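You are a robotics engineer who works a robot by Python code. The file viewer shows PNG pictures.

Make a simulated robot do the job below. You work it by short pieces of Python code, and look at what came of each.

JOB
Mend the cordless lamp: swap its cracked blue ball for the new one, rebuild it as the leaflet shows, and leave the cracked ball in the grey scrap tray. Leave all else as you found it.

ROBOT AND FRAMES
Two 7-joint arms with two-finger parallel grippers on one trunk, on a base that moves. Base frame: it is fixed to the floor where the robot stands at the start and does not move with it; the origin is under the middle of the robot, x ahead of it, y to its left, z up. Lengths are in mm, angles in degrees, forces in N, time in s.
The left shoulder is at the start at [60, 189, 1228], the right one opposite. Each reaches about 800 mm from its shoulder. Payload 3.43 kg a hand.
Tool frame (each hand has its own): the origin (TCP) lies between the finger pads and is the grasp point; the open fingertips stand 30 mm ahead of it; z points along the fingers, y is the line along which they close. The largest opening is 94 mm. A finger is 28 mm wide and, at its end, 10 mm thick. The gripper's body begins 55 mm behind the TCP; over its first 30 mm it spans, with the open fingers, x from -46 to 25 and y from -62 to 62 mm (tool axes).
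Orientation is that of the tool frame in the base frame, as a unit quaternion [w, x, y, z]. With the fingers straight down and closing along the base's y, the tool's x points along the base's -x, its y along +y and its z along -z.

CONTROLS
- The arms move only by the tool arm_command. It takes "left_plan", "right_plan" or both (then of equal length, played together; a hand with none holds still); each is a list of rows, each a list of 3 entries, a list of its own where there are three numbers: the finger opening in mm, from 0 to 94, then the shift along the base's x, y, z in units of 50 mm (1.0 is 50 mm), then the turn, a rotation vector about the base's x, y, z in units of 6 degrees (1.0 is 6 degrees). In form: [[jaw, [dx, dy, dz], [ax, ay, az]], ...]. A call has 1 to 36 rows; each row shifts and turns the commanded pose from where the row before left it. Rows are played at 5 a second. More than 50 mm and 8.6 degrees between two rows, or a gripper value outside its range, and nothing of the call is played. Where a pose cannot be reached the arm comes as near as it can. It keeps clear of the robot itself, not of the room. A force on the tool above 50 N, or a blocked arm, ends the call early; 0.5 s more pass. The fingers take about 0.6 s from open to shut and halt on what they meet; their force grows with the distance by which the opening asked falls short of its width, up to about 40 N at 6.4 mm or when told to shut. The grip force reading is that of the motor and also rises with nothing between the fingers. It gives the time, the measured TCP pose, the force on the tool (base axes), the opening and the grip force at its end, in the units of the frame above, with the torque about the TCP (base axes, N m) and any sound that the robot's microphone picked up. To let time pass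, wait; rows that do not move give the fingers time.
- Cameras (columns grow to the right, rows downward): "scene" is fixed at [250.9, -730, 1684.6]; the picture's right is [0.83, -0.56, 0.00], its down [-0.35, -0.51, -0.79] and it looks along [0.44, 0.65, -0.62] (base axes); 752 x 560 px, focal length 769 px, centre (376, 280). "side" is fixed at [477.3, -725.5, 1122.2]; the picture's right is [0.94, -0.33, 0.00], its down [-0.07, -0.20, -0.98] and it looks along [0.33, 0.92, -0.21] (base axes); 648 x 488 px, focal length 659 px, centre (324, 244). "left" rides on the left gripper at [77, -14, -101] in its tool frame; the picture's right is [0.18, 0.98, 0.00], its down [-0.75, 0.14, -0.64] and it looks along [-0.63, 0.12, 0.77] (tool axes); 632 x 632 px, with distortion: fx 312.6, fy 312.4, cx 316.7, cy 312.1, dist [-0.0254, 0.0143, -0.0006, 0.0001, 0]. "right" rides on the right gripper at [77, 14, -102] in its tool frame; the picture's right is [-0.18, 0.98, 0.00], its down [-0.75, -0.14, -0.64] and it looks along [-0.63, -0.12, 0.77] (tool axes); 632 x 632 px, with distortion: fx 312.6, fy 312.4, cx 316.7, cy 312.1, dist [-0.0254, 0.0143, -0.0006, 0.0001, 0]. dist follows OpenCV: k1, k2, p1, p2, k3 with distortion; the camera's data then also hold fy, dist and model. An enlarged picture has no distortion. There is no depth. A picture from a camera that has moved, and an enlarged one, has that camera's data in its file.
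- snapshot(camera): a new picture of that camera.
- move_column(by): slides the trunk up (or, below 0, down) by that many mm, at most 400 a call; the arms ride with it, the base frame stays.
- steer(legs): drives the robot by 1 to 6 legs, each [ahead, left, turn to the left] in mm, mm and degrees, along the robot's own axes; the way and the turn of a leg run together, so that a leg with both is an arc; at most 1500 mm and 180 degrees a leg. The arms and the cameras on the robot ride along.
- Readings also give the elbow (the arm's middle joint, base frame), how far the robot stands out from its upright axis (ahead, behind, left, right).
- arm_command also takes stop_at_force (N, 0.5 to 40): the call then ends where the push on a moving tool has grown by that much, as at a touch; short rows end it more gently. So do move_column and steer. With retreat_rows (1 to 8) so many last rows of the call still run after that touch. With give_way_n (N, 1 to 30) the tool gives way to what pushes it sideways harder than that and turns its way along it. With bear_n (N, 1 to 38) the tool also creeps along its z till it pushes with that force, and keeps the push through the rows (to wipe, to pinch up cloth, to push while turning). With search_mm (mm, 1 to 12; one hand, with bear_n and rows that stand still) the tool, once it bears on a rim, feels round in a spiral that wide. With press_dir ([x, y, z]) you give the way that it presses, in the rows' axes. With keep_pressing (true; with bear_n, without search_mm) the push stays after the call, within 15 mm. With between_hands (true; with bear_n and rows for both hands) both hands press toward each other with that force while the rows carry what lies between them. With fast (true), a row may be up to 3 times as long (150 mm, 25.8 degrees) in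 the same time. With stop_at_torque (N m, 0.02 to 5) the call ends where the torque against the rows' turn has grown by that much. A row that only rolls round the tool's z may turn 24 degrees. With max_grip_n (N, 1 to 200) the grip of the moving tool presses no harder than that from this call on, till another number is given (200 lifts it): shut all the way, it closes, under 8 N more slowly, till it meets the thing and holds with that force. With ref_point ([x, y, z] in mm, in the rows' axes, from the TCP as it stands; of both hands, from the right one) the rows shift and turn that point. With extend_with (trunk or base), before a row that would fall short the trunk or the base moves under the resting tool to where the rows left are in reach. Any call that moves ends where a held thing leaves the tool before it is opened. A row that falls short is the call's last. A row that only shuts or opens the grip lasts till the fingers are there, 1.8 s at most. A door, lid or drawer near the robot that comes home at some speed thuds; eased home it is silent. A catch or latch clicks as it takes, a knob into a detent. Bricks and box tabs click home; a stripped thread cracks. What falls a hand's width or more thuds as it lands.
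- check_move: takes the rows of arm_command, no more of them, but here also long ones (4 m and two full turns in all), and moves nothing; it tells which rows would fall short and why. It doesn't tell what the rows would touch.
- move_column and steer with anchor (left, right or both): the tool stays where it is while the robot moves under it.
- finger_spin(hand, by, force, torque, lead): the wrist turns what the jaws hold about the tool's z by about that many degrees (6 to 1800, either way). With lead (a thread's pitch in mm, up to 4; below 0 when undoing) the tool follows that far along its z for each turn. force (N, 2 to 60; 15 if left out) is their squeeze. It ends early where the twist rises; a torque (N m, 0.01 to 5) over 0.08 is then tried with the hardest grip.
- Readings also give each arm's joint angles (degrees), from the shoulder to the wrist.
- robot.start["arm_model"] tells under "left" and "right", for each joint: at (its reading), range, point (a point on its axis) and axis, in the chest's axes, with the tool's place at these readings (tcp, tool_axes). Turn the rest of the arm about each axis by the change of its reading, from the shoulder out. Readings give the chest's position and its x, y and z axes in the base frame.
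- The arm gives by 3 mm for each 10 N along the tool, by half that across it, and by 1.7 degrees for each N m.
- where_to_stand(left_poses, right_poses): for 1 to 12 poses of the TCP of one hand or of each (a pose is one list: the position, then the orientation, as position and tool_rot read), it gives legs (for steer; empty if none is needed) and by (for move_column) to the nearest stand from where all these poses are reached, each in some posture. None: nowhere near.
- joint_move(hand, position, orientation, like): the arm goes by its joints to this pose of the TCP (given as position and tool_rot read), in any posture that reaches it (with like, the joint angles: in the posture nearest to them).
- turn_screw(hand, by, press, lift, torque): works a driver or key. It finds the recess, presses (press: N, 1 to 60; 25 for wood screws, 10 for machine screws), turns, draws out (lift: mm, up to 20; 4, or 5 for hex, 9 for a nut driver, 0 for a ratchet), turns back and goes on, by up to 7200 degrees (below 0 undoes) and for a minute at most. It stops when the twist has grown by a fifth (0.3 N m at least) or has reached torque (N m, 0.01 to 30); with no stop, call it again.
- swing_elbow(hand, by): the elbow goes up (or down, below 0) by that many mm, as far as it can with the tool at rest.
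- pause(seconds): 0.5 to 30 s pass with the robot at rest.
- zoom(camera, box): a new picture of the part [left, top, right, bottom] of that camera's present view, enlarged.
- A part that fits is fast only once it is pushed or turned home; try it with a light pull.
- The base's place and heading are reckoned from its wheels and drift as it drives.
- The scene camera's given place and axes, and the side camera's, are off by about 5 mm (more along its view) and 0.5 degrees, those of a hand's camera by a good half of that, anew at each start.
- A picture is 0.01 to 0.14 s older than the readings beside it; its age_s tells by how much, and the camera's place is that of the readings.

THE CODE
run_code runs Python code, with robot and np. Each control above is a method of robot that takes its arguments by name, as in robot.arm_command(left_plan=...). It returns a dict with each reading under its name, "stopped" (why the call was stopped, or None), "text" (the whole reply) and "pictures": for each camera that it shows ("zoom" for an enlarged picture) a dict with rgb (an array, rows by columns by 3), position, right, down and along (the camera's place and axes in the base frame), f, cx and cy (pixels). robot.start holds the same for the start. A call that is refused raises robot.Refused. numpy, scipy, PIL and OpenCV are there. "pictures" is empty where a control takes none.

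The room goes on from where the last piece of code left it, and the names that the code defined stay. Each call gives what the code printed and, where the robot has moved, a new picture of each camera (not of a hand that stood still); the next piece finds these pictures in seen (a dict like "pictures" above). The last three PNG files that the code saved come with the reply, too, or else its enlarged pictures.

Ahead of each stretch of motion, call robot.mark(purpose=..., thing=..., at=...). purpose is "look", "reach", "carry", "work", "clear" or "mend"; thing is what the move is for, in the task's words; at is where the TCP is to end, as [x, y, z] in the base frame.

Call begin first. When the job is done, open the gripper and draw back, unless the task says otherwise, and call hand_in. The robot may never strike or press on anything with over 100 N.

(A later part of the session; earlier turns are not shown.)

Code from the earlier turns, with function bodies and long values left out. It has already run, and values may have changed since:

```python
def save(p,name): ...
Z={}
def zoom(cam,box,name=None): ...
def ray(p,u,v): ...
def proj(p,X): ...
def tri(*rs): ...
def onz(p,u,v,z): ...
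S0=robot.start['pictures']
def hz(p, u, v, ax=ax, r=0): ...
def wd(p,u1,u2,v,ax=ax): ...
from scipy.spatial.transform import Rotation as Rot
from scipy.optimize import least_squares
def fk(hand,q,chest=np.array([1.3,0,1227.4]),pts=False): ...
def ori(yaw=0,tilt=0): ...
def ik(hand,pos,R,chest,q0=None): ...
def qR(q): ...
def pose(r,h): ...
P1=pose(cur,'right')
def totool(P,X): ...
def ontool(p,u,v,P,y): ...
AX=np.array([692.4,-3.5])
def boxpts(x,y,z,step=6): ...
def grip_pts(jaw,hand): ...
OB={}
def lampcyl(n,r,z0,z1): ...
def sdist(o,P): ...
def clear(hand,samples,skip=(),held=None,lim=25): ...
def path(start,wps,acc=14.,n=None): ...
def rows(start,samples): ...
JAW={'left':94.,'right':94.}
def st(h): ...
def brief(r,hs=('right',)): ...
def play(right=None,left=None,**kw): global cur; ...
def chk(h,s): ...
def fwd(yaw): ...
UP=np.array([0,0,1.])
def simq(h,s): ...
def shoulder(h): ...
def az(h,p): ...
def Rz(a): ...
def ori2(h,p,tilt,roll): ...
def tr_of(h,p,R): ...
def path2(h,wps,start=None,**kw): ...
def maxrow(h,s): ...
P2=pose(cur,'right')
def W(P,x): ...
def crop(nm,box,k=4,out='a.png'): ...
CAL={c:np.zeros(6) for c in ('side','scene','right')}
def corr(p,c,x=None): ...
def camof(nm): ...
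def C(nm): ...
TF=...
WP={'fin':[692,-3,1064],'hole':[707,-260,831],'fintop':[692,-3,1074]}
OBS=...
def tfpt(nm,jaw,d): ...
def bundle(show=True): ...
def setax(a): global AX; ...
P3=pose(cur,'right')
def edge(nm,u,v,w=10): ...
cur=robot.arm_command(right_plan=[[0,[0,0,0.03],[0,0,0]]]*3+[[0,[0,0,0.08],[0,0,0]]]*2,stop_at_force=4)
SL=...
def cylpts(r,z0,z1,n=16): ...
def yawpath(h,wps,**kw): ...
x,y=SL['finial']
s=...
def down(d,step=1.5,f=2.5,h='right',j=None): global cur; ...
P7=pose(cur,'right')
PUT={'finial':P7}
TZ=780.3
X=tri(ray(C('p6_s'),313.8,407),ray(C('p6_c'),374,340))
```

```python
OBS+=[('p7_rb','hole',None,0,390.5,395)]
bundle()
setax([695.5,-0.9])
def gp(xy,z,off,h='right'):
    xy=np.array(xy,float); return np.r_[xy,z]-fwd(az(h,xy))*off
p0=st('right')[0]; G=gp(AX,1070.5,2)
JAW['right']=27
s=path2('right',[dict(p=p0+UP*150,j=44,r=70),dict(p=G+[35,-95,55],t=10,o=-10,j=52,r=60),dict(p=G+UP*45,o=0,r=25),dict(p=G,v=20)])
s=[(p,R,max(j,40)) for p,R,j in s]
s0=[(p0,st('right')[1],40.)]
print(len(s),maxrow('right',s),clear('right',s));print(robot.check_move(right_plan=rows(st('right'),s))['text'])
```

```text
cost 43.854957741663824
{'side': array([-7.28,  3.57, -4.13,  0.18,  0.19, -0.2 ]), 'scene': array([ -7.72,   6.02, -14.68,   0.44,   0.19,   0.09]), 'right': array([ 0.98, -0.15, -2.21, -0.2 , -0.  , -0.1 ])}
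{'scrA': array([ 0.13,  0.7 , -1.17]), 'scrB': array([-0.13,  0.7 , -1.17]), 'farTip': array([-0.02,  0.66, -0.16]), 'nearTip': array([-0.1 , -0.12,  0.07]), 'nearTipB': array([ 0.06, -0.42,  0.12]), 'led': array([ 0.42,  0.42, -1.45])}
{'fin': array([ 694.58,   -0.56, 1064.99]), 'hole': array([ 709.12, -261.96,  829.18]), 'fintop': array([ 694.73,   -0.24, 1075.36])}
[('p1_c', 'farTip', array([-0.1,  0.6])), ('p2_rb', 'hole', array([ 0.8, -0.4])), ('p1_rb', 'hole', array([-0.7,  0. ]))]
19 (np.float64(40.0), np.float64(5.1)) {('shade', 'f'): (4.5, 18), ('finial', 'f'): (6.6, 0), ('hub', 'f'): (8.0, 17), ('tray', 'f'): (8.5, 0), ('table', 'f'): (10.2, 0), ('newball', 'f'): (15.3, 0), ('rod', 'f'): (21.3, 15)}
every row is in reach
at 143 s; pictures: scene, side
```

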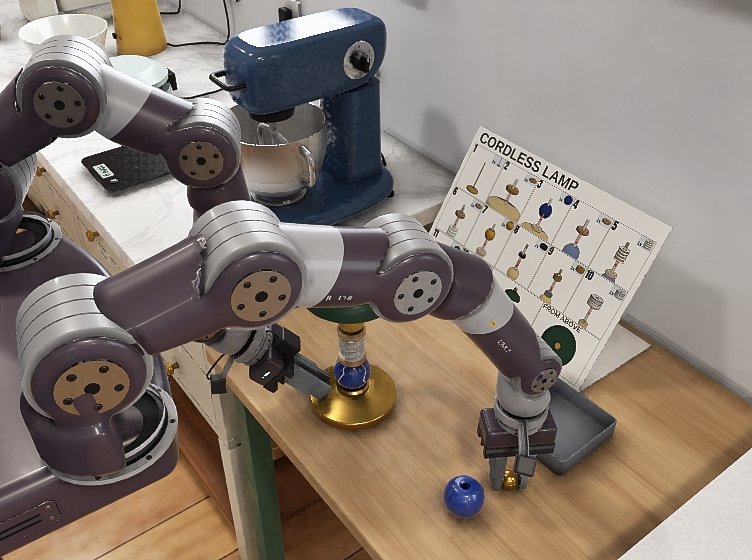

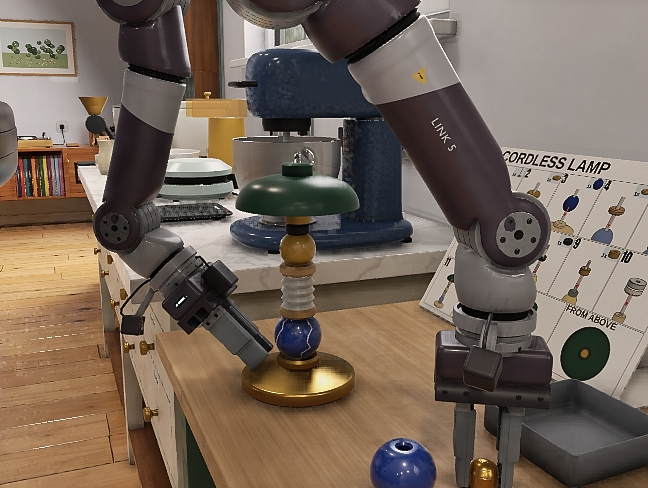

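```python
def release(j,h='right'):
    global cur
    cur=robot.arm_command(**{h+'_plan':[[j,[0,0,0],[0,0,0]]]}); JAW[h]=j
robot.mark(purpose='clear',thing='finial',at=list(p0))
release(40)
robot.mark(purpose='reach',thing='lamp shade',at=list(G))
play(right=s); print(G,cur['left_wrist_force'],cur.get('left_still pressing with'))
P8=pose(cur,'right')
zoom('side',[245,115,353,196],'p8_s')
zoom('right',[220,190,410,380],'p8_r')
```

```text
right p [ 694.3   -0.9 1070.5] yaw 24.0 tilt 10.3 roll -0.3 F [-1.8, 0.4, -1.1] T [0.0, -0.01, -0.04] w 51.2 gf 0.0 q [-23.9, 16.2, 31.4, 92.3, -0.9, 29.8, 1.2]
t 148.0 stopped None chest [247.0, 13.5, 1224.3] ["right joints allow a turn about the tool's z of: [170.0, -170.0]"]
[ 693.68   -1.72 1070.5 ] [-0.8, -0.3, 14.7] 14
at 148 s; pictures: scene, right, side, p8_s.png, p8_r.png
```

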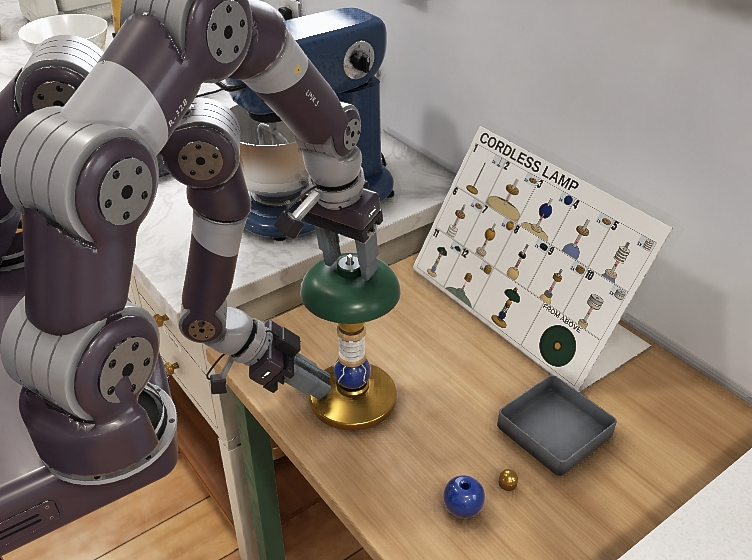

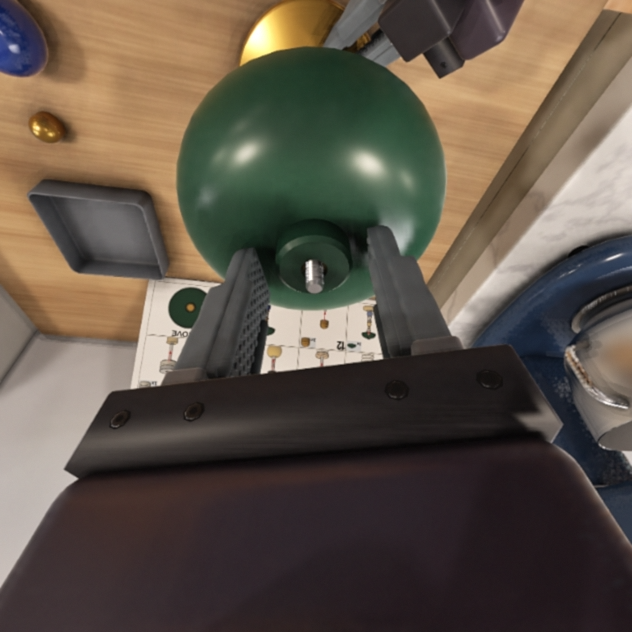

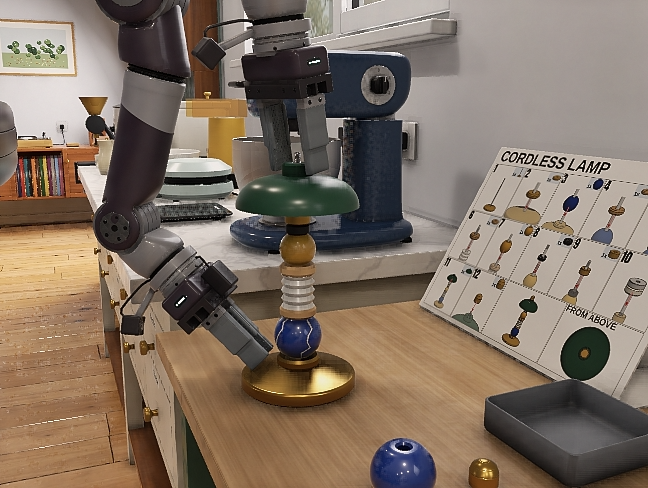

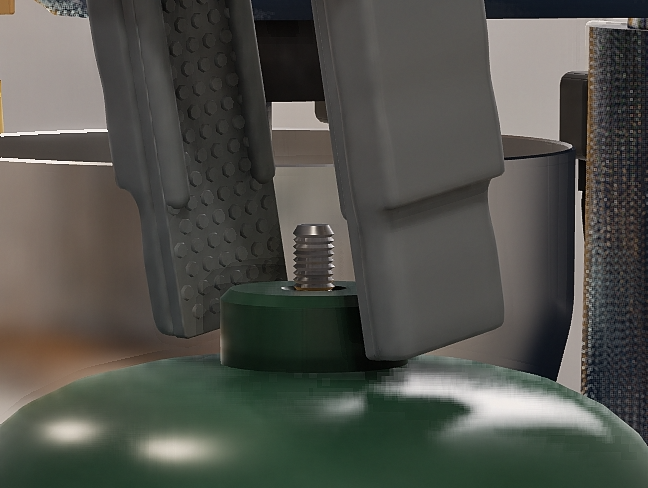

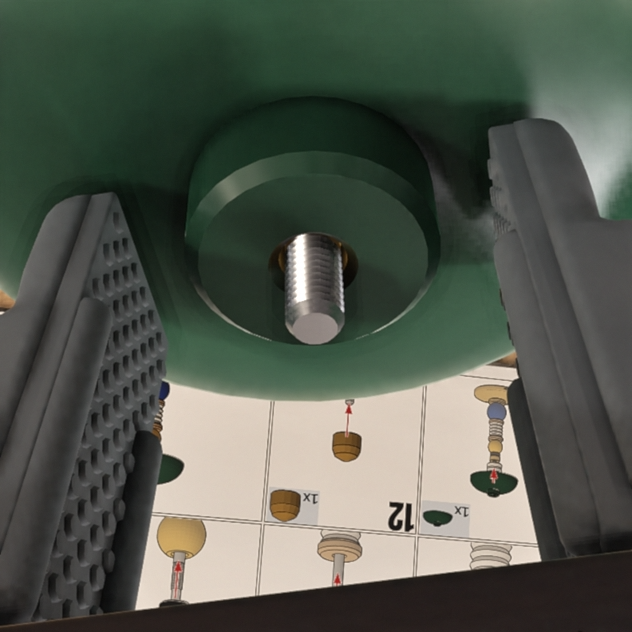

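```python
X,e=tri(ray(C('p8_s'),314,225),ray(C('p8_r'),315.5,327));print('rod tip',X,e,totool(P8,X))
X,e=tri(ray(C('p8_s'),313.5,288),ray(C('p8_r'),313.5,259));print('hub',X,e,totool(P8,X))
print(proj(C('p8_r'),W(P8,(14,25.6+1.1,29.85))),proj(C('p8_r'),W(P8,(14,-25.6-.6,30))),proj(C('p8_s'),W(P8,(14,25.6+1.1,29.85))))
```

```text
rod tip [ 694.71   -2.23 1062.97] [0.42, 0.42] [ 1.51 -1.34  7.39]
hub [ 694.19   -2.47 1050.84] [0.75, 0.75] [ 4.23 -1.29 19.22]
[499.13 130.94] [128.83 193.47] [187.24 346.33]
at 148 s; pictures: none, as the robot has not moved
```

```python
def camM(p): return np.array([p['right'],p['down'],p['along']],float).T
def orth(M):
    u,_,vt=np.linalg.svd(M); return u@vt
for nm,P in (('p1_r',P1),('p2_r',P2),('p3_r',P3),('p7_r',P7),('p8_r',P8)):
    print(nm,totool(P,np.array(Z[nm]['position'])),(P[1].T@camM(Z[nm])).round(4).ravel())
P0=pose(robot.start,'right'); print(totool(P0,np.array(S0['right']['position'])),(P0[1].T@camM(S0['right'])).round(4).ravel())
```

```text
p1_r [  77.06   14.57 -100.73] [-0.18 -0.75 -0.63  0.98 -0.14 -0.12 -0.   -0.64  0.77]
p2_r [  78.3    14.6  -100.77] [-0.19 -0.75 -0.63  0.98 -0.14 -0.12  0.   -0.64  0.77]
p3_r [  76.53   12.95 -100.27] [-0.18 -0.75 -0.63  0.98 -0.14 -0.12  0.   -0.64  0.77]
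p7_r [  78.5    14.21 -100.76] [-0.18 -0.75 -0.63  0.98 -0.14 -0.11 -0.   -0.64  0.77]
p8_r [  78.5    13.04 -101.58] [-0.18 -0.75 -0.63  0.98 -0.14 -0.12 -0.   -0.64  0.77]
[  77.77   14.06 -101.22] [-0.19 -0.75 -0.63  0.98 -0.14 -0.12  0.   -0.64  0.77]
at 148 s; pictures: none, as the robot has not moved
```

```python
prs=[('p1_r',P1),('p2_r',P2),('p3_r',P3),('p7_r',P7),('p8_r',P8)]
CT=np.mean([totool(P,np.array(Z[n]['position'])) for n,P in prs]+[[77,14,-102]]*3,0); CM=orth(np.mean([P[1].T@camM(Z[n]) for n,P in prs],0))
print(CT,[np.degrees(Rot.from_matrix((P[1].T@camM(Z[n]))@CM.T).as_rotvec()).round(2) for n,P in prs])
def campose(p):
    R=orth(camM(p))@CM.T; return np.array(p['position'])-R@CT,R
def avgpose(P,nm):
    Q=campose(Z[nm]); return (P[0]+Q[0])/2,orth(P[1]+Q[1])
PS={k:avgpose(P,n) for k,(n,P) in zip(('1','2','3','7','8'),prs)}
def handcam(nm,P,x=None):
    q=dict(Z[nm]); q['position']=P[0]+P[1]@CT; q['right'],q['down'],q['along']=(P[1]@CM).T; return corr(q,'right',x)
ID=(np.zeros(3),np.eye(3))
O2=[(nm,ft,(nm[1] if nm[0]=='p' else None),jaw,u,v) for nm,ft,P,jaw,u,v in OBS]
WP['tip']=np.array([695,-1.5,1063]);WP['hub']=np.array([695,-1.5,1051])
O2+=[('p8_s','tip','8',0,314,225),('p8_r','tip','8',0,315.5,327),('p8_s','hub','8',0,313.5,288),('p8_r','hub','8',0,313.5,259),('p6_c','hub',None,0,374,340),
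('p8_r','farTip','8',52,489,127),('p8_r','nearTip','8',52,112,192),('p8_r','nearTipB','8',52,165,357),('p8_s','farTip','8',52,185,338),
('p3_r','fin','3',0,314.5,268),('p3_r','farTip','3',40,463,112),('p3_r','nearTip','3',40,134,171),('p3_s','farTip','3',40,211,367)]
def bundle(show=True):
    cams=list(CAL);tf=list(TF);wp=list(WP);ps=list(PS)
    def unpack(v):
        i=0;c={};t={};w={};d={}
        for k in cams:c[k]=v[i:i+6];i+=6
        for k in tf:t[k]=v[i:i+3];i+=3
        for k in wp:w[k]=v[i:i+3];i+=3
        for k in ps:d[k]=v[i:i+6];i+=6
        return c,t,w,d
    def res(v,full=False):
        c,t,w,d=unpack(v);o=[];det=[]
        PP={k:(PS[k][0]+d[k][:3],Rot.from_rotvec(np.radians(d[k][3:])).as_matrix()@PS[k][1]) for k in ps}
        for nm,ft,k,jaw,u,vv in O2:
            cam=camof(nm);p=handcam(nm,PP[k],c[cam]) if cam=='right' else corr(Z[nm],cam,c[cam])
            X=W(PP[k],tfpt(ft,jaw,t[ft])) if ft in TF else w[ft]
            dep=(X-p['position'])@p['along'];e=(proj(p,X)-[u,vv])*dep/p['f']
            o+=list(e/(0.2 if cam=='right' and dep<200 else 0.35));det.append((nm,ft,e))
        for k in cams:o+=list(c[k]/(np.array([5,5,8,.5,.5,.5])*(0.55 if k=='right' else 1)))
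        for k in tf:o+=list(t[k]/(0.4 if 'Tip' in k else 3))
        for k in ps:o+=list(d[k]/[.5,.5,.5,.08,.08,.08])
        o+=[(t['scrA'][0]+t['scrB'][0])/0.1]+list((t['scrA'][1:]-t['scrB'][1:])/0.1)+list((t['farTip']*[1,-1,1]-t['nearTip'])/0.1)+list((t['nearTipB']*[-1,1,1]-t['nearTip'])/0.15)
        return det if full else np.array(o)
    v0=np.r_[np.concatenate([CAL[k] for k in cams]),np.zeros(3*len(tf)),np.concatenate([WP[k] for k in wp]),np.zeros(6*len(ps))].astype(float)
    s=least_squares(res,v0);c,t,w,d=unpack(s.x)
    CAL.update(c);WP.update(w);global TFD;TFD=t
    if show:
        print('cost',s.cost);print(c);print(t);print(w);print(d)
        print([(a,b,np.round(e,1)) for a,b,e in res(s.x,True) if np.abs(e).max()>0.5])
    return {k:(PS[k][0]+d[k][:3],Rot.from_rotvec(np.radians(d[k][3:])).as_matrix()@PS[k][1]) for k in ps}
PP=bundle()
print(PP['8'][0],P8[0],campose(Z['p8_r'])[0],totool(PP['8'],WP['hub']),totool(PP['8'],WP['tip']))
```

```text
[  77.49   13.92 -101.26] [array([-0.09,  0.09,  0.07]), array([0.05, 0.  , 0.13]), array([ 0.08, -0.09, -0.06]), array([-0.06, -0.09, -0.2 ]), array([0.02, 0.08, 0.06])]
cost 42.58423711730879
{'side': array([-4.88,  1.8 , -3.25, -0.05, -0.05, -0.05]), 'scene': array([ -3.22,   3.73, -10.85,   0.26,  -0.09,   0.03]), 'right': array([ 0.87, -0.52, -1.19,  0.02,  0.15, -0.12])}
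{'scrA': array([ 0.08,  0.23, -1.11]), 'scrB': array([-0.09,  0.23, -1.11]), 'farTip': array([0.17, 0.28, 0.08]), 'nearTip': array([ 0.1 , -0.27,  0.03]), 'nearTipB': array([-0.12, -0.41, -0.05]), 'led': array([ 0.28, -0.06, -1.27])}
{'fin': array([ 694.19,   -0.13, 1063.53]), 'hole': array([ 709.12, -260.9 ,  827.87]), 'fintop': array([ 694.35,    0.01, 1073.97]), 'tip': array([ 694.97,   -0.82, 1061.82]), 'hub': array([ 694.33,   -1.  , 1049.6 ])}
{'1': array([ 0.43, -0.22,  0.16, -0.01,  0.02,  0.03]), '2': array([-0.17,  0.04, -0.76,  0.01, -0.03, -0.02]), '3': array([ 0.18, -0.12, -0.18, -0.  , -0.  , -0.  ]), '7': array([-0.22,  0.06,  0.13, -0.  ,  0.  , -0.  ]), '8': array([-0.11,  0.26,  0.68,  0.  ,  0.  ,  0.01])}
[('p1_rb', 'nearTipB', array([0.1, 0.9])), ('p8_r', 'nearTipB', array([ 0.1, -1.1])), ('p8_s', 'farTip', array([ 0.5, -0.1]))]
[ 693.85   -1.34 1071.18] [ 694.3   -0.9 1070.5] [ 693.62   -2.3  1070.5 ] [ 3.26  0.23 21.33] [0.45 0.07 9.43]
at 148 s; pictures: none, as the robot has not moved
```

```python
CMD={'right':PP['8'],'left':pose(cur,'left')}
def st(h): return (CMD[h][0].copy(),CMD[h][1].copy(),JAW[h])
def fuse(h,k=0.4,z=False):
    p,R=pose(cur,h);p0,R0=CMD[h];p1=p0+k*(p-p0)
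    if z: p1[2]=p[2]
    if np.linalg.norm(p-p1)>3: print('!! far from commanded',p-p1); p1=p
    CMD[h]=(p1,orth(R0*(1-k)+R*k))
def play(right=None,left=None,quiet=False,**kw):
    global cur
    S={h:s for h,s in (('right',right),('left',left)) if s}
    n=max(len(s) for s in S.values());a={}
    for h,s in S.items():
        s=list(s)+[s[-1]]*(n-len(s)); a[h+'_plan']=rows(st(h),s)
    for k in range(0,n,36):
        cur=robot.arm_command(**{h:v[k:k+36] for h,v in a.items()},**kw)
        if cur['stopped']: break
    for h,s in S.items():
        JAW[h]=s[-1][2]; CMD[h]=(np.array(s[-1][0]),s[-1][1]); d=pose(cur,h)[0]-s[-1][0]
        fuse(h,z=bool(cur['stopped'])); print(h,'off',d)
    brief(cur,S.keys()); return cur
def down(d,step=2.0,f=2.5,h='right'):
    p,R,j=st(h); n=int(np.ceil(abs(d)/step))
    return play(**{h:[(p-UP*d*(i+1)/n,R,j) for i in range(n)]},stop_at_force=f)
def shut(n,d=(0,0,0),h='right'):
    p,R,j=st(h); return play(**{h:[(p+np.array(d),R,0.),(p+np.array(d),R,0.)]},max_grip_n=n)
def chk(h,s): print(robot.check_move(**{h+'_plan':rows(st(h),s)[:36]})['text'],len(s),maxrow(h,s))
def heldpts(r,z0,z1,xy,h='right'):
    P=cylpts(r,z0,z1)+np.r_[xy,0]; p,R,_=st(h); return (P-p)@R
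setax([694.9,-0.8])
for k in ('shade','hub'): del OB[k]
lampcyl('module',27,998,1036)
robot.mark(purpose='carry',thing='lamp shade',at=list(gp(SL['shade'],851,2)))
shut(22)
GR={'shade':st('right')}
p0=st('right')[0]; T=gp(SL['shade'],p0[2]-(1000-780.3),2)
s=path2('right',[dict(p=p0+UP*30,v=14),dict(p=p0+UP*100,r=22,v=30),dict(p=T+UP*(p0[2]-T[2]+85),r=60),dict(p=T+UP*9,v=36)])
print(T,clear('right',[(p,R,36) for p,R,j in s],held=heldpts(71,1000,1010,AX),skip=('amber','nut','black')));chk('right',s)
```

```text
right off [-0.85 -0.26 -0.68]
right p [ 693.    -1.6 1070.5] yaw 24.3 tilt 10.1 roll -0.2 F [0.0, 1.5, -0.8] T [0.0, -0.04, 0.01] w 36.9 gf 19.4 q [-23.8, 16.3, 31.4, 92.3, -0.7, 30.0, 0.6]
t 149.2 stopped None chest [247.1, 13.4, 1224.3] ["right joints allow a turn about the tool's z of: [170.0, -170.0]"]
[853.04 -70.38 851.21] {('table', 'h'): (8.5, 19), ('module', 'f'): (10.3, 0), ('rod', 'f'): (14.0, 0), ('tray', 'h'): (20.1, 18)}
every row is in reach 20 (np.float64(40.0), np.float64(3.1))
at 149 s; pictures: scene, right, side
```

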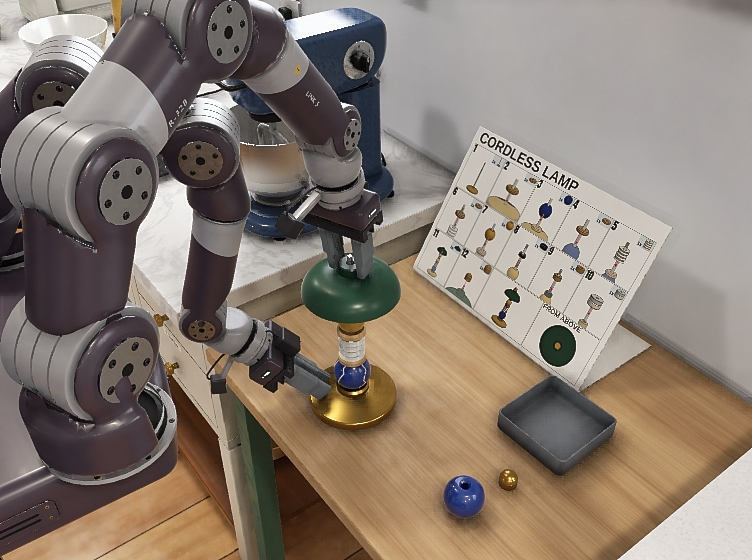

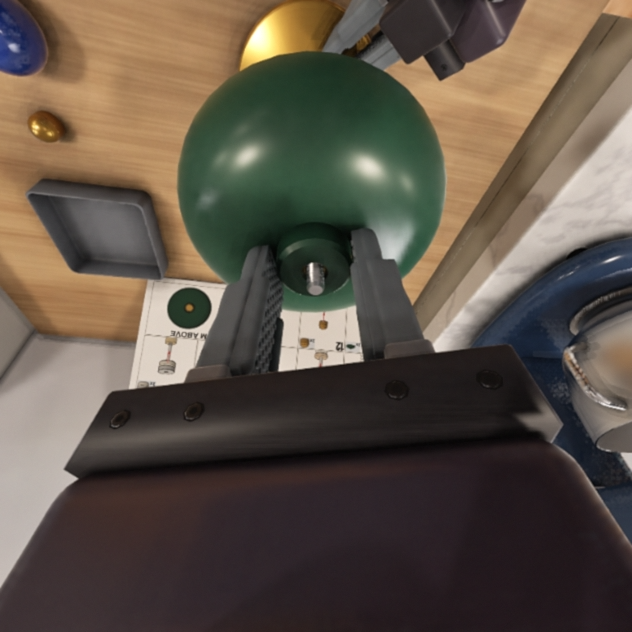

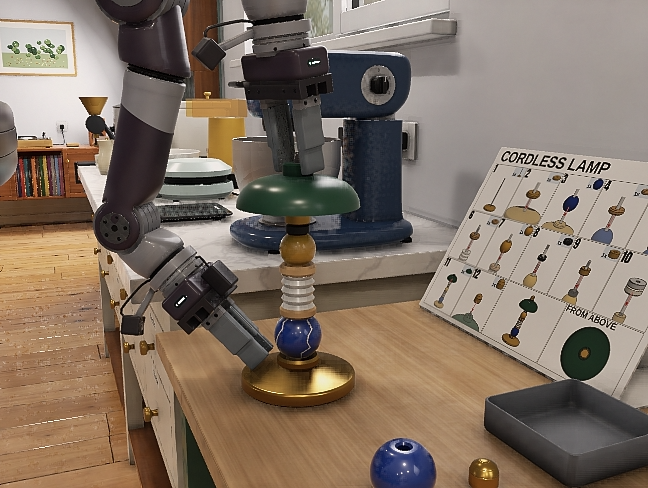

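```python
zoom('side',[232,135,364,234],'p9_s')
zoom('right',[220,190,410,380],'p9_r')
zoom('scene',[285,230,415,327],'p9_c')
```

```text
at 149 s; pictures: p9_s.png, p9_r.png, p9_c.png
```

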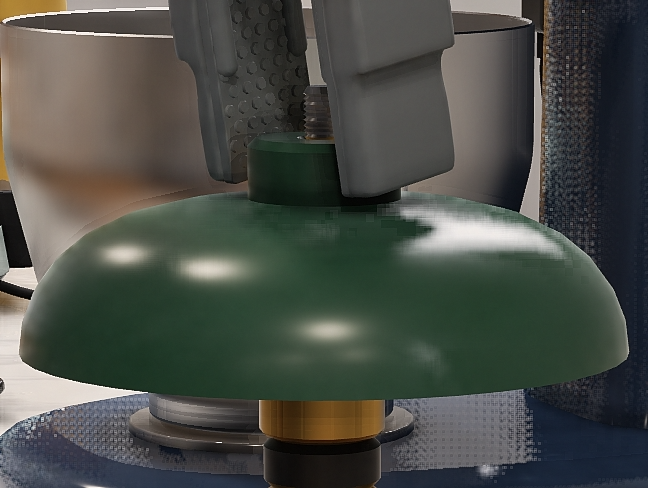

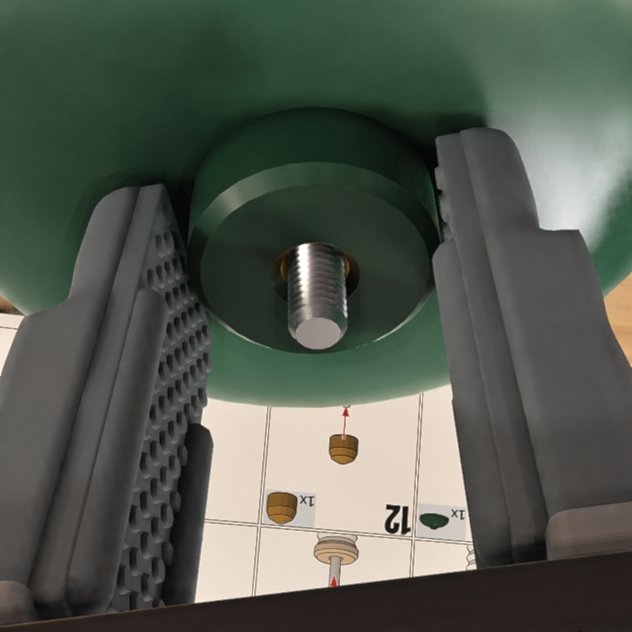

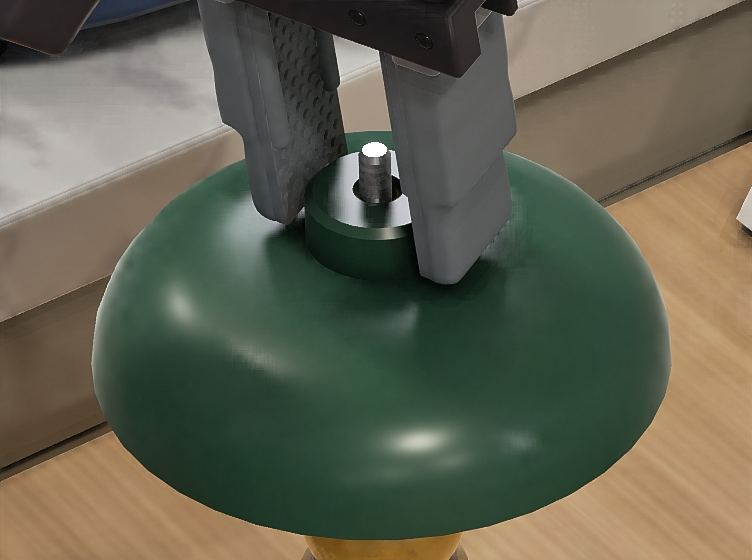

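```python
play(right=s)
down(16,2.0,f=3)
PUT['shade']=st('right')
zoom('side',[232,135,364,234],'m_s')
zoom('side',[380,280,540,400],'a')
```

```text
right off [ 1.16 -1.92 -1.61]
right p [854.2 -72.3 858.6] yaw 11.2 tilt 10.3 roll -0.1 F [0.6, 0.4, -2.1] T [0.0, 0.05, -0.05] w 36.9 gf 19.4 q [-10.1, 73.1, 18.4, 46.1, 0.2, 32.1, -0.7]
t 153.6 stopped None chest [248.4, 13.9, 1230.3] ["right joints allow a turn about the tool's z of: [170.0, -170.0]"]
right off [0.5  1.95 6.94]
right p [854.  -69.2 850.5] yaw 11.2 tilt 10.3 roll -0.1 F [-0.1, -0.2, -0.5] T [-0.04, -0.02, 0.01] w 36.9 gf 19.6 q [-10.3, 74.8, 18.0, 44.9, 0.1, 32.1, -0.4]
t 155.4 stopped stopped in row 6 (right hand): the force on the tool changed by as much as was asked; the commanded pose now lies on the row's line, as far along as the tool got chest [248.4, 13.9, 1230.2] ["right joints allow a turn about the tool's z of: [170.0, -170.0]", "stopped in row 6 (right hand): the force on the tool changed by as much as was asked; the commanded pose now lies on the row's line, as far along as the tool got"]
at 155 s; pictures: scene, right, side, m_s.png, a.png
```

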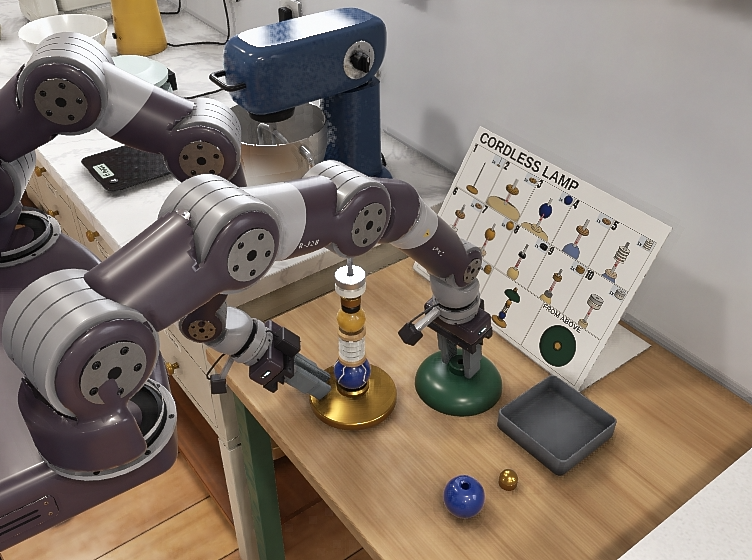

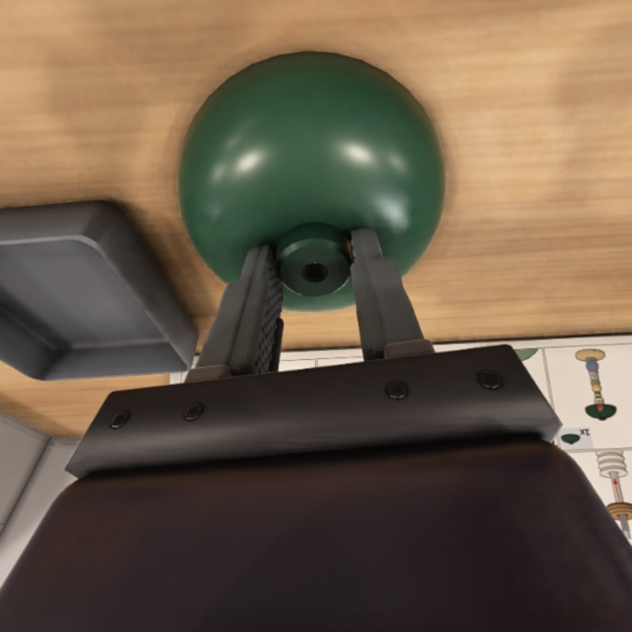

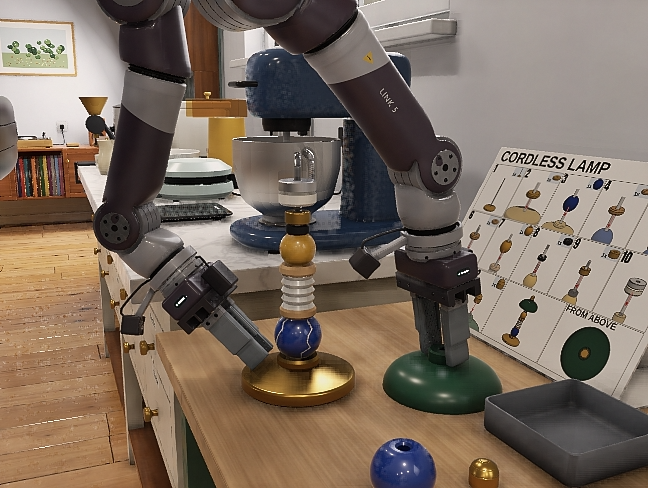

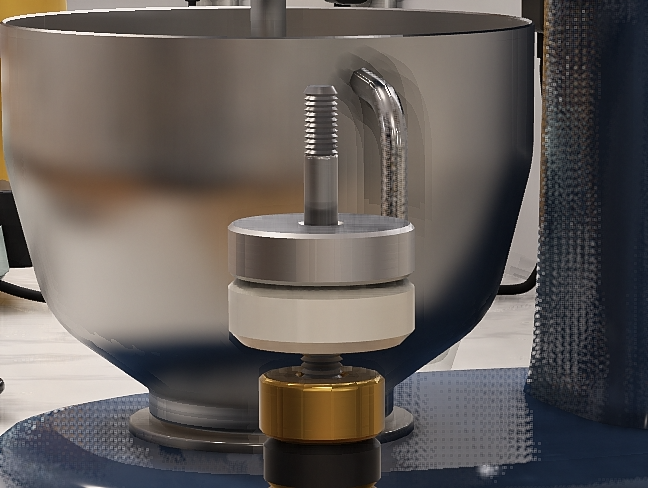

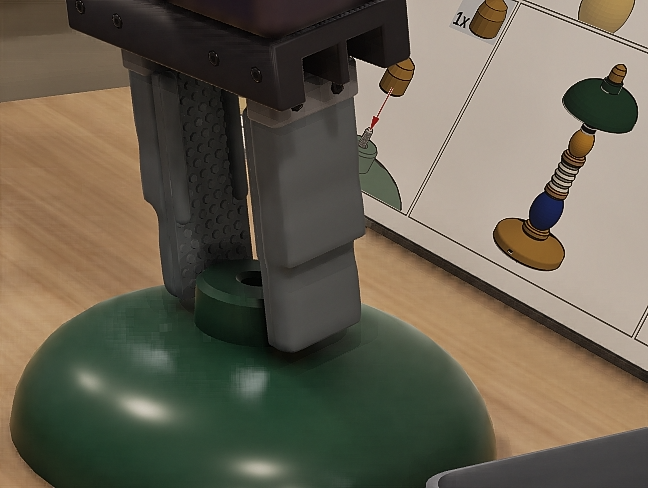

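```python
zoom('scene',[300,245,400,320],'m_c')
p=C('m_s')
print(tri(ray(p,321,87),ray(C('p9_c'),374,149)))
for nm,u1,u2,v,vt,vb in [('module',228,415,255,225,353),('nut',259,385,405,376,444)]:
    w,c=wd(p,u1,u2,v,AX); print(nm,w,c,hz(p,321,vt,AX),hz(p,321,vb,AX,r=w/2-1.5))
print('rod',wd(p,304,338,185,AX),wd(p,301,342,362,AX))
p=C('s_mid')
print('black bottom',hz(p,319,100,AX,r=12.5),'disc2 top',hz(p,319,258,AX,r=19),'disc2 bottom',hz(p,319,306,AX,r=19),'rib bottom',hz(p,319,471,AX,r=19),'amber c',hz(p,320,168,AX))
p=C('s_bot')
print('disc1 bottom',hz(p,319,50,AX,r=19),'ball c',hz(p,321.5,125,AX),'brass top',hz(p,322,255,AX,r=22),'table',hz(p,322,478,AX,r=68))
```

```text
(array([ 695.24,    0.1 , 1061.45]), [0.12, 0.12])
module 44.0 [ 694.71   -1.41 1022.29] 1029.2989723508115 1002.127504729653
nut 30.0 [694.64  -1.03 986.35] 993.2977946663372 979.4091273849272
rod (8.0, array([ 694.88,   -0.82, 1038.72])) (9.7, array([694.67,  -0.76, 996.67]))
black bottom 967.5431071465771 disc2 top 930.7848702287679 disc2 bottom 919.0486377576462 rib bottom 878.1095572389006 amber c 948.2600532431622
disc1 bottom 866.6802725552509 ball c 840.6178104158212 brass top 815.3901095067135 table 779.4542371912978
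at 155 s; pictures: m_c.png
```

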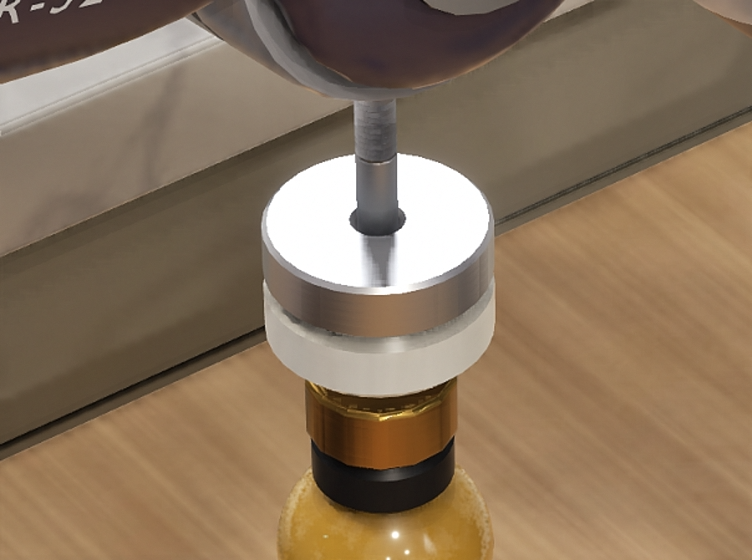

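```python
setax([695.1,-0.4]); TZ=780.0
OB['shadeP']=('cyl',855.7,-70,71,780,812);OB['hubP']=('cyl',855.7,-70,18,812,831)
lampcyl('module',22,1001.5,1029.3);lampcyl('nut',15,979.4,993.4);lampcyl('black',14,967.5,979.4);lampcyl('amber',21.2,935,962);lampcyl('disc2',21.8,919,931);lampcyl('rib',19.7,878.3,919);lampcyl('disc1',21.8,866.7,878.3);lampcyl('ball',28.3,824,857);lampcyl('brass',26,800,815.4);lampcyl('rod',5,800,1061.5)
robot.mark(purpose='clear',thing='lamp shade',at=list(st('right')[0]))
release(50)
p0=st('right')[0];G=gp(AX,1035,0)
s=path2('right',[dict(p=p0+UP*190,r=70),dict(p=G+[45,-25,85],t=0,j=60,r=45),dict(p=G+UP*65,r=20),dict(p=G,v=22)])
print(clear('right',s));chk('right',s)
robot.mark(purpose='reach',thing='light module',at=list(G))
play(right=s)
zoom('side',[232,135,364,234],'p10_s')
zoom('right',[210,180,420,390],'p10_r')
```

```text
{('hubP', 'f'): (7.0, 0), ('module', 'f'): (8.0, 16), ('shadeP', 'f'): (13.7, 0), ('rod', 'f'): (18.9, 11), ('nut', 'f'): (19.0, 16)}
every row is in reach 17 (np.float64(39.9), np.float64(3.2))
right off [-1.7  0.1 -1.5]
right p [ 693.4   -0.3 1033.5] yaw 24.4 tilt 0.0 roll 0.0 F [-0.9, 0.5, 0.1] T [0.02, 0.01, 0.02] w 59.8 gf 0.1 q [-23.9, 27.9, 28.7, 84.5, -0.1, 38.8, 0.0]
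t 159.8 stopped None chest [245.6, 13.6, 1230.0] ["right joints allow a turn about the tool's z of: [170.0, -170.0]"]
at 160 s; pictures: scene, right, side, p10_s.png, p10_r.png
```

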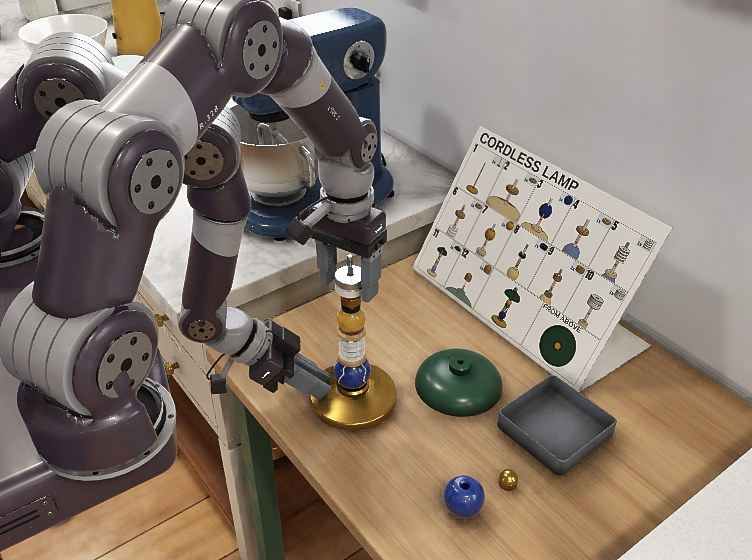

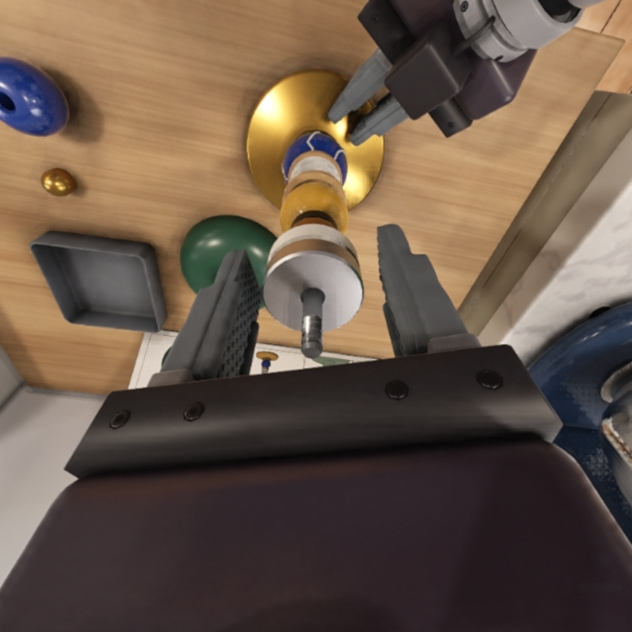

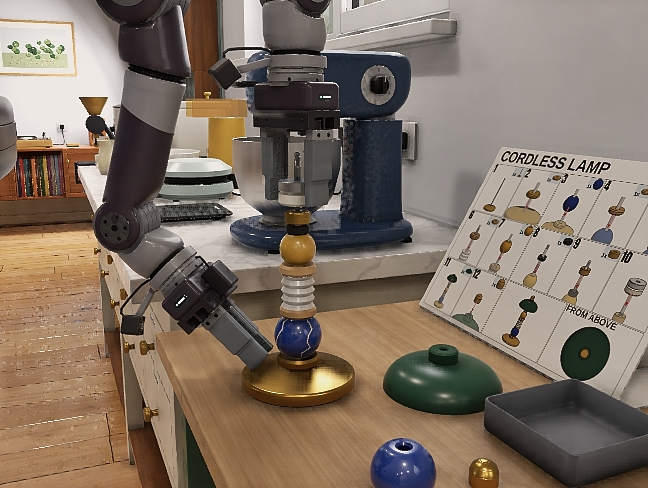

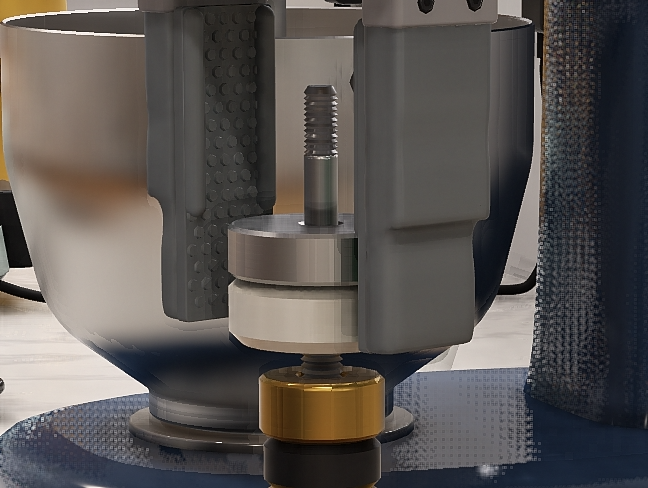

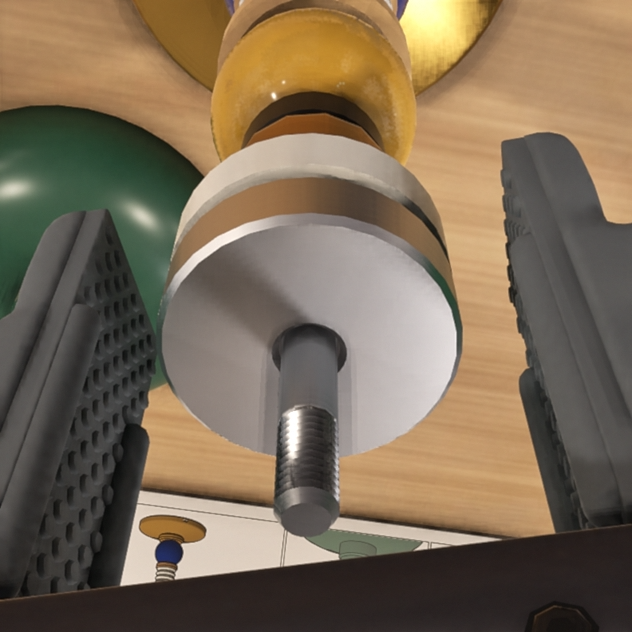

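```python
def best(nm=None):
    Ps=[CMD['right'],pose(cur,'right')]+([campose(Z[nm])] if nm else [])
    return np.mean([P[0] for P in Ps],0),orth(sum(P[1] for P in Ps))
def rel(nm,u,v,z):
    P=best(nm); X=onz(handcam(nm,P),u,v,z); y=P[1][:,1].copy(); y[2]=0; y/=np.linalg.norm(y); f=np.cross(y,UP)
    d=X-P[0]; print('world',X,'ahead %.2f left %.2f'%(d@f,d@y)); return X,d
X,d=rel('p10_r',310,349,1029.3); rel('p10_r',306,519,1061.5)
P=best('p10_r');print(P[0],proj(C('p10_s'),W(P,(14,30.3,30))),proj(C('p10_s'),W(P,(14,40,15))),proj(C('p10_s'),W(P,(-14,-40,15))),edge('p10_s',162,260),edge('p10_s',474,280))
```

```text
world [ 693.98   -0.84 1029.3 ] ahead -0.06 left -0.80
world [ 694.45   -0.94 1061.5 ] ahead 0.33 left -1.09
[ 693.7    -0.08 1033.85] [189.9  324.04] [163.42 258.26] [476.84 280.19] 160.5554548749547 474.4448123620309
at 160 s; pictures: none, as the robot has not moved
```

```python
def left_of(R):
    y=R[:,1].copy(); y[2]=0; return y/np.linalg.norm(y)
def fwd_of(R): return np.cross(left_of(R),UP)
R=st('right')[1]
robot.mark(purpose='carry',thing='light module',at=[*SL['module'],812])
shut(18,-0.8*left_of(R)+0.5*fwd_of(R))
GR['module']=st('right'); del OB['module']
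p0=st('right')[0]; T=gp(SL['module'],p0[2]-(1001.5-780),0)
s=path2('right',[dict(p=p0+UP*64,v=18),dict(p=p0+UP*92,r=22,v=30),dict(p=T+UP*170,r=80),dict(p=T+UP*8,v=36)])
print(clear('right',[(p,R,44) for p,R,j in s],held=heldpts(22,1001.5,1029,AX)));chk('right',s)
play(right=s)
down(14,2.0,f=3)
PUT['module']=st('right')
zoom('side',[252,145,344,237],'n_s')
zoom('right',[210,180,420,390],'p11_r')
```

```text
right off [-0.61  0.28  0.3 ]
right p [ 694.6   -0.6 1034.7] yaw 24.5 tilt 0.1 roll 0.0 F [1.3, -1.2, 0.4] T [-0.02, -0.02, 0.01] w 45.2 gf 15.3 q [-23.7, 28.1, 28.6, 84.3, -0.1, 39.0, -0.2]
t 161.2 stopped None chest [245.9, 13.2, 1230.0] ["right joints allow a turn about the tool's z of: [170.0, -170.0]"]
{('table', 'h'): (7.5, 20), ('table', 'f'): (10.5, 20), ('rod', 'f'): (16.7, 0), ('rod', 'h'): (17.0, 3), ('nut', 'h'): (17.1, 0), ('nut', 'f'): (19.9, 0)}
every row is in reach 21 (np.float64(40.7), np.float64(5.2))
right off [-1.6  -1.   -1.32]
right p [ 778.4 -361.   819.7] yaw -20.9 tilt 0.1 roll -0.0 F [-0.1, -0.3, -1.5] T [-0.03, -0.05, 0.01] w 45.2 gf 15.4 q [22.1, 77.0, 18.7, 45.3, -0.1, 38.9, -0.6]
t 165.9 stopped None chest [247.5, 13.1, 1229.4] ["right joints allow a turn about the tool's z of: [170.0, -170.0]", 'heard: pop']
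right off [0.24 0.   5.31]
right p [ 779.6 -360.4  811.8] yaw -20.9 tilt 0.1 roll -0.0 F [0.3, -1.0, -0.2] T [0.01, 0.0, -0.03] w 45.2 gf 15.0 q [22.1, 79.2, 18.0, 43.8, -0.1, 39.1, -0.6]
t 167.7 stopped stopped in row 7 (right hand): the force on the tool changed by as much as was asked; the commanded pose now lies on the row's line, as far along as the tool got chest [247.5, 13.0, 1229.4] ["right joints allow a turn about the tool's z of: [170.0, -170.0]", "stopped in row 7 (right hand): the force on the tool changed by as much as was asked; the commanded pose now lies on the row's line, as far along as the tool got"]
at 168 s; pictures: scene, right, side, n_s.png, p11_r.png
```

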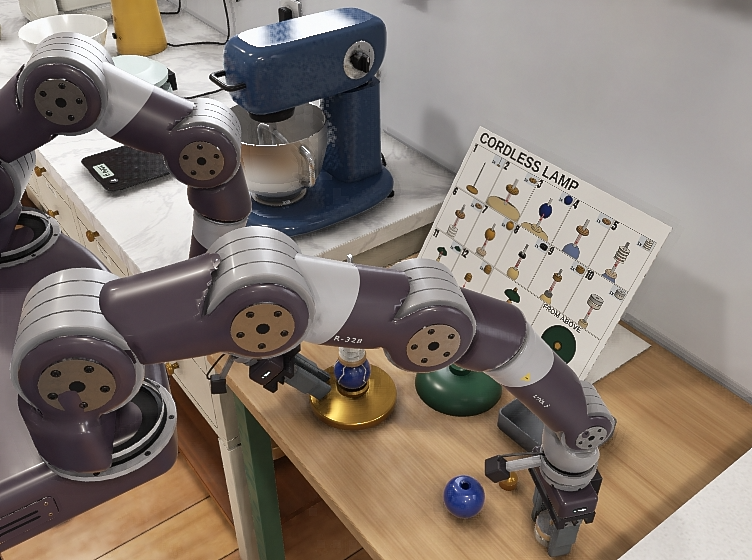

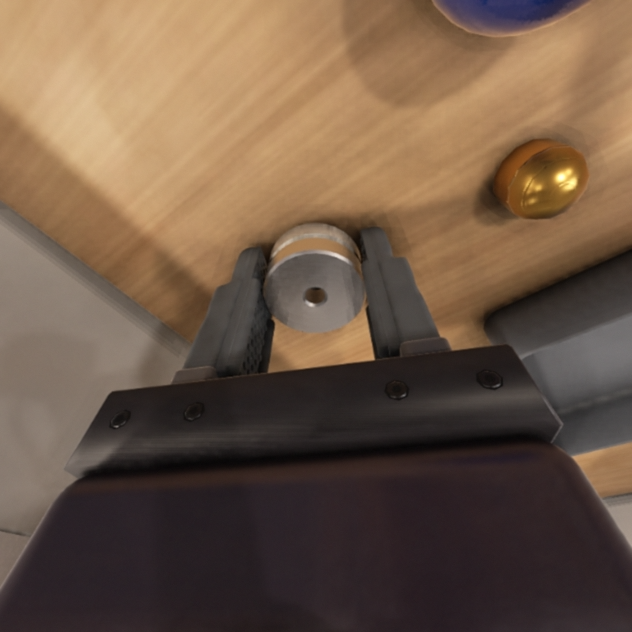

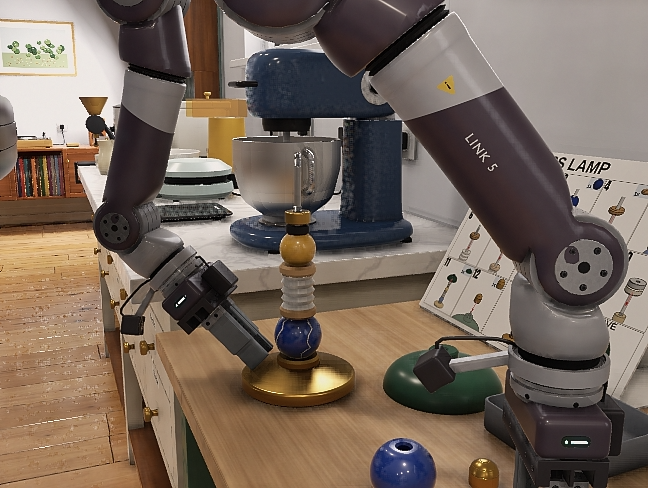

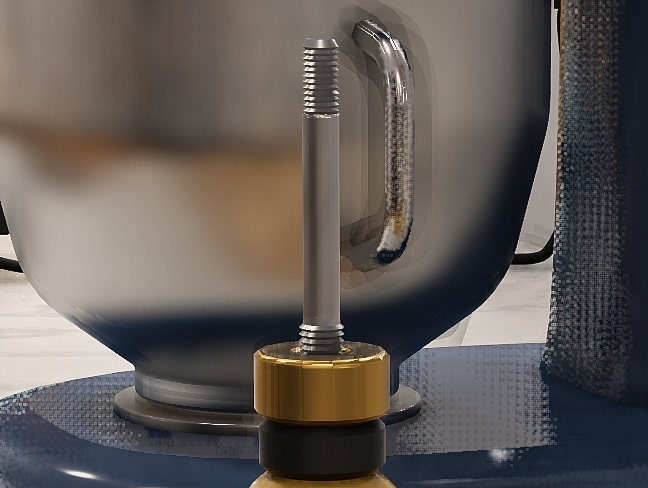

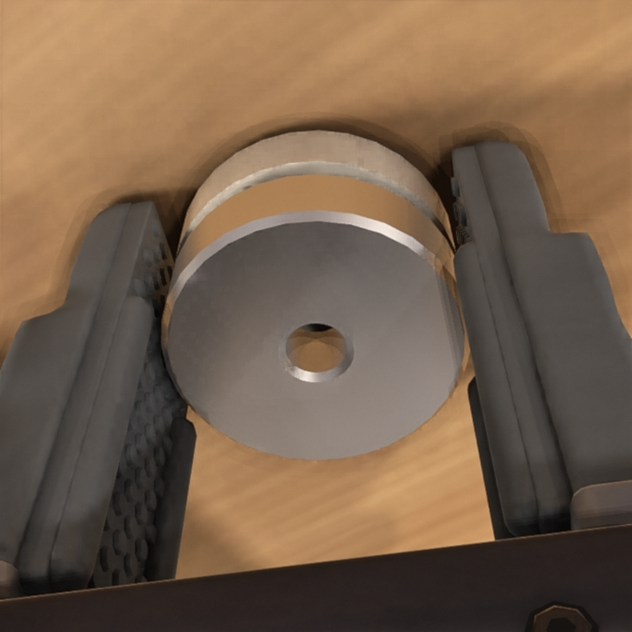

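```python
OB['moduleP']=('cyl',779.6,-360.4,22,780,808)
robot.mark(purpose='clear',thing='light module',at=list(st('right')[0]))
release(58)
p0=st('right')[0];G=gp(AX,1013,0)
s=path2('right',[dict(p=p0+UP*130,r=80),dict(p=G+[25,-75,100],o=35,j=46,r=55),dict(p=G+UP*92,o=45,r=22),dict(p=G,j=44,v=22)])
print(clear('right',s));chk('right',s)
robot.mark(purpose='reach',thing='brass nut',at=list(G))
play(right=s)
zoom('side',[242,120,362,240],'p12_s')
zoom('right',[210,190,420,400],'p12_r')
```

```text
{('rod', 'b'): (6.5, 20), ('moduleP', 'f'): (7.0, 0), ('nut', 'f'): (7.1, 20), ('table', 'f'): (8.6, 0), ('black', 'f'): (8.8, 20), ('rod', 'f'): (15.7, 14), ('amber', 'f'): (21.0, 20)}
every row is in reach 21 (np.float64(40.0), np.float64(0.5))
right off [-1.5  1.4 -1.3]
right p [ 693.6    1.  1011.7] yaw -21.0 tilt 0.3 roll -0.2 F [-0.5, 0.9, 0.8] T [-0.03, -0.05, 0.0] w 43.8 gf 0.0 q [-24.0, 30.2, 30.4, 83.1, -0.3, 36.2, 45.7]
t 173.4 stopped None chest [247.4, 13.7, 1230.2] ["right joints allow a turn about the tool's z of: [120.0, -210.0]"]
at 173 s; pictures: scene, right, side, p12_s.png, p12_r.png
```

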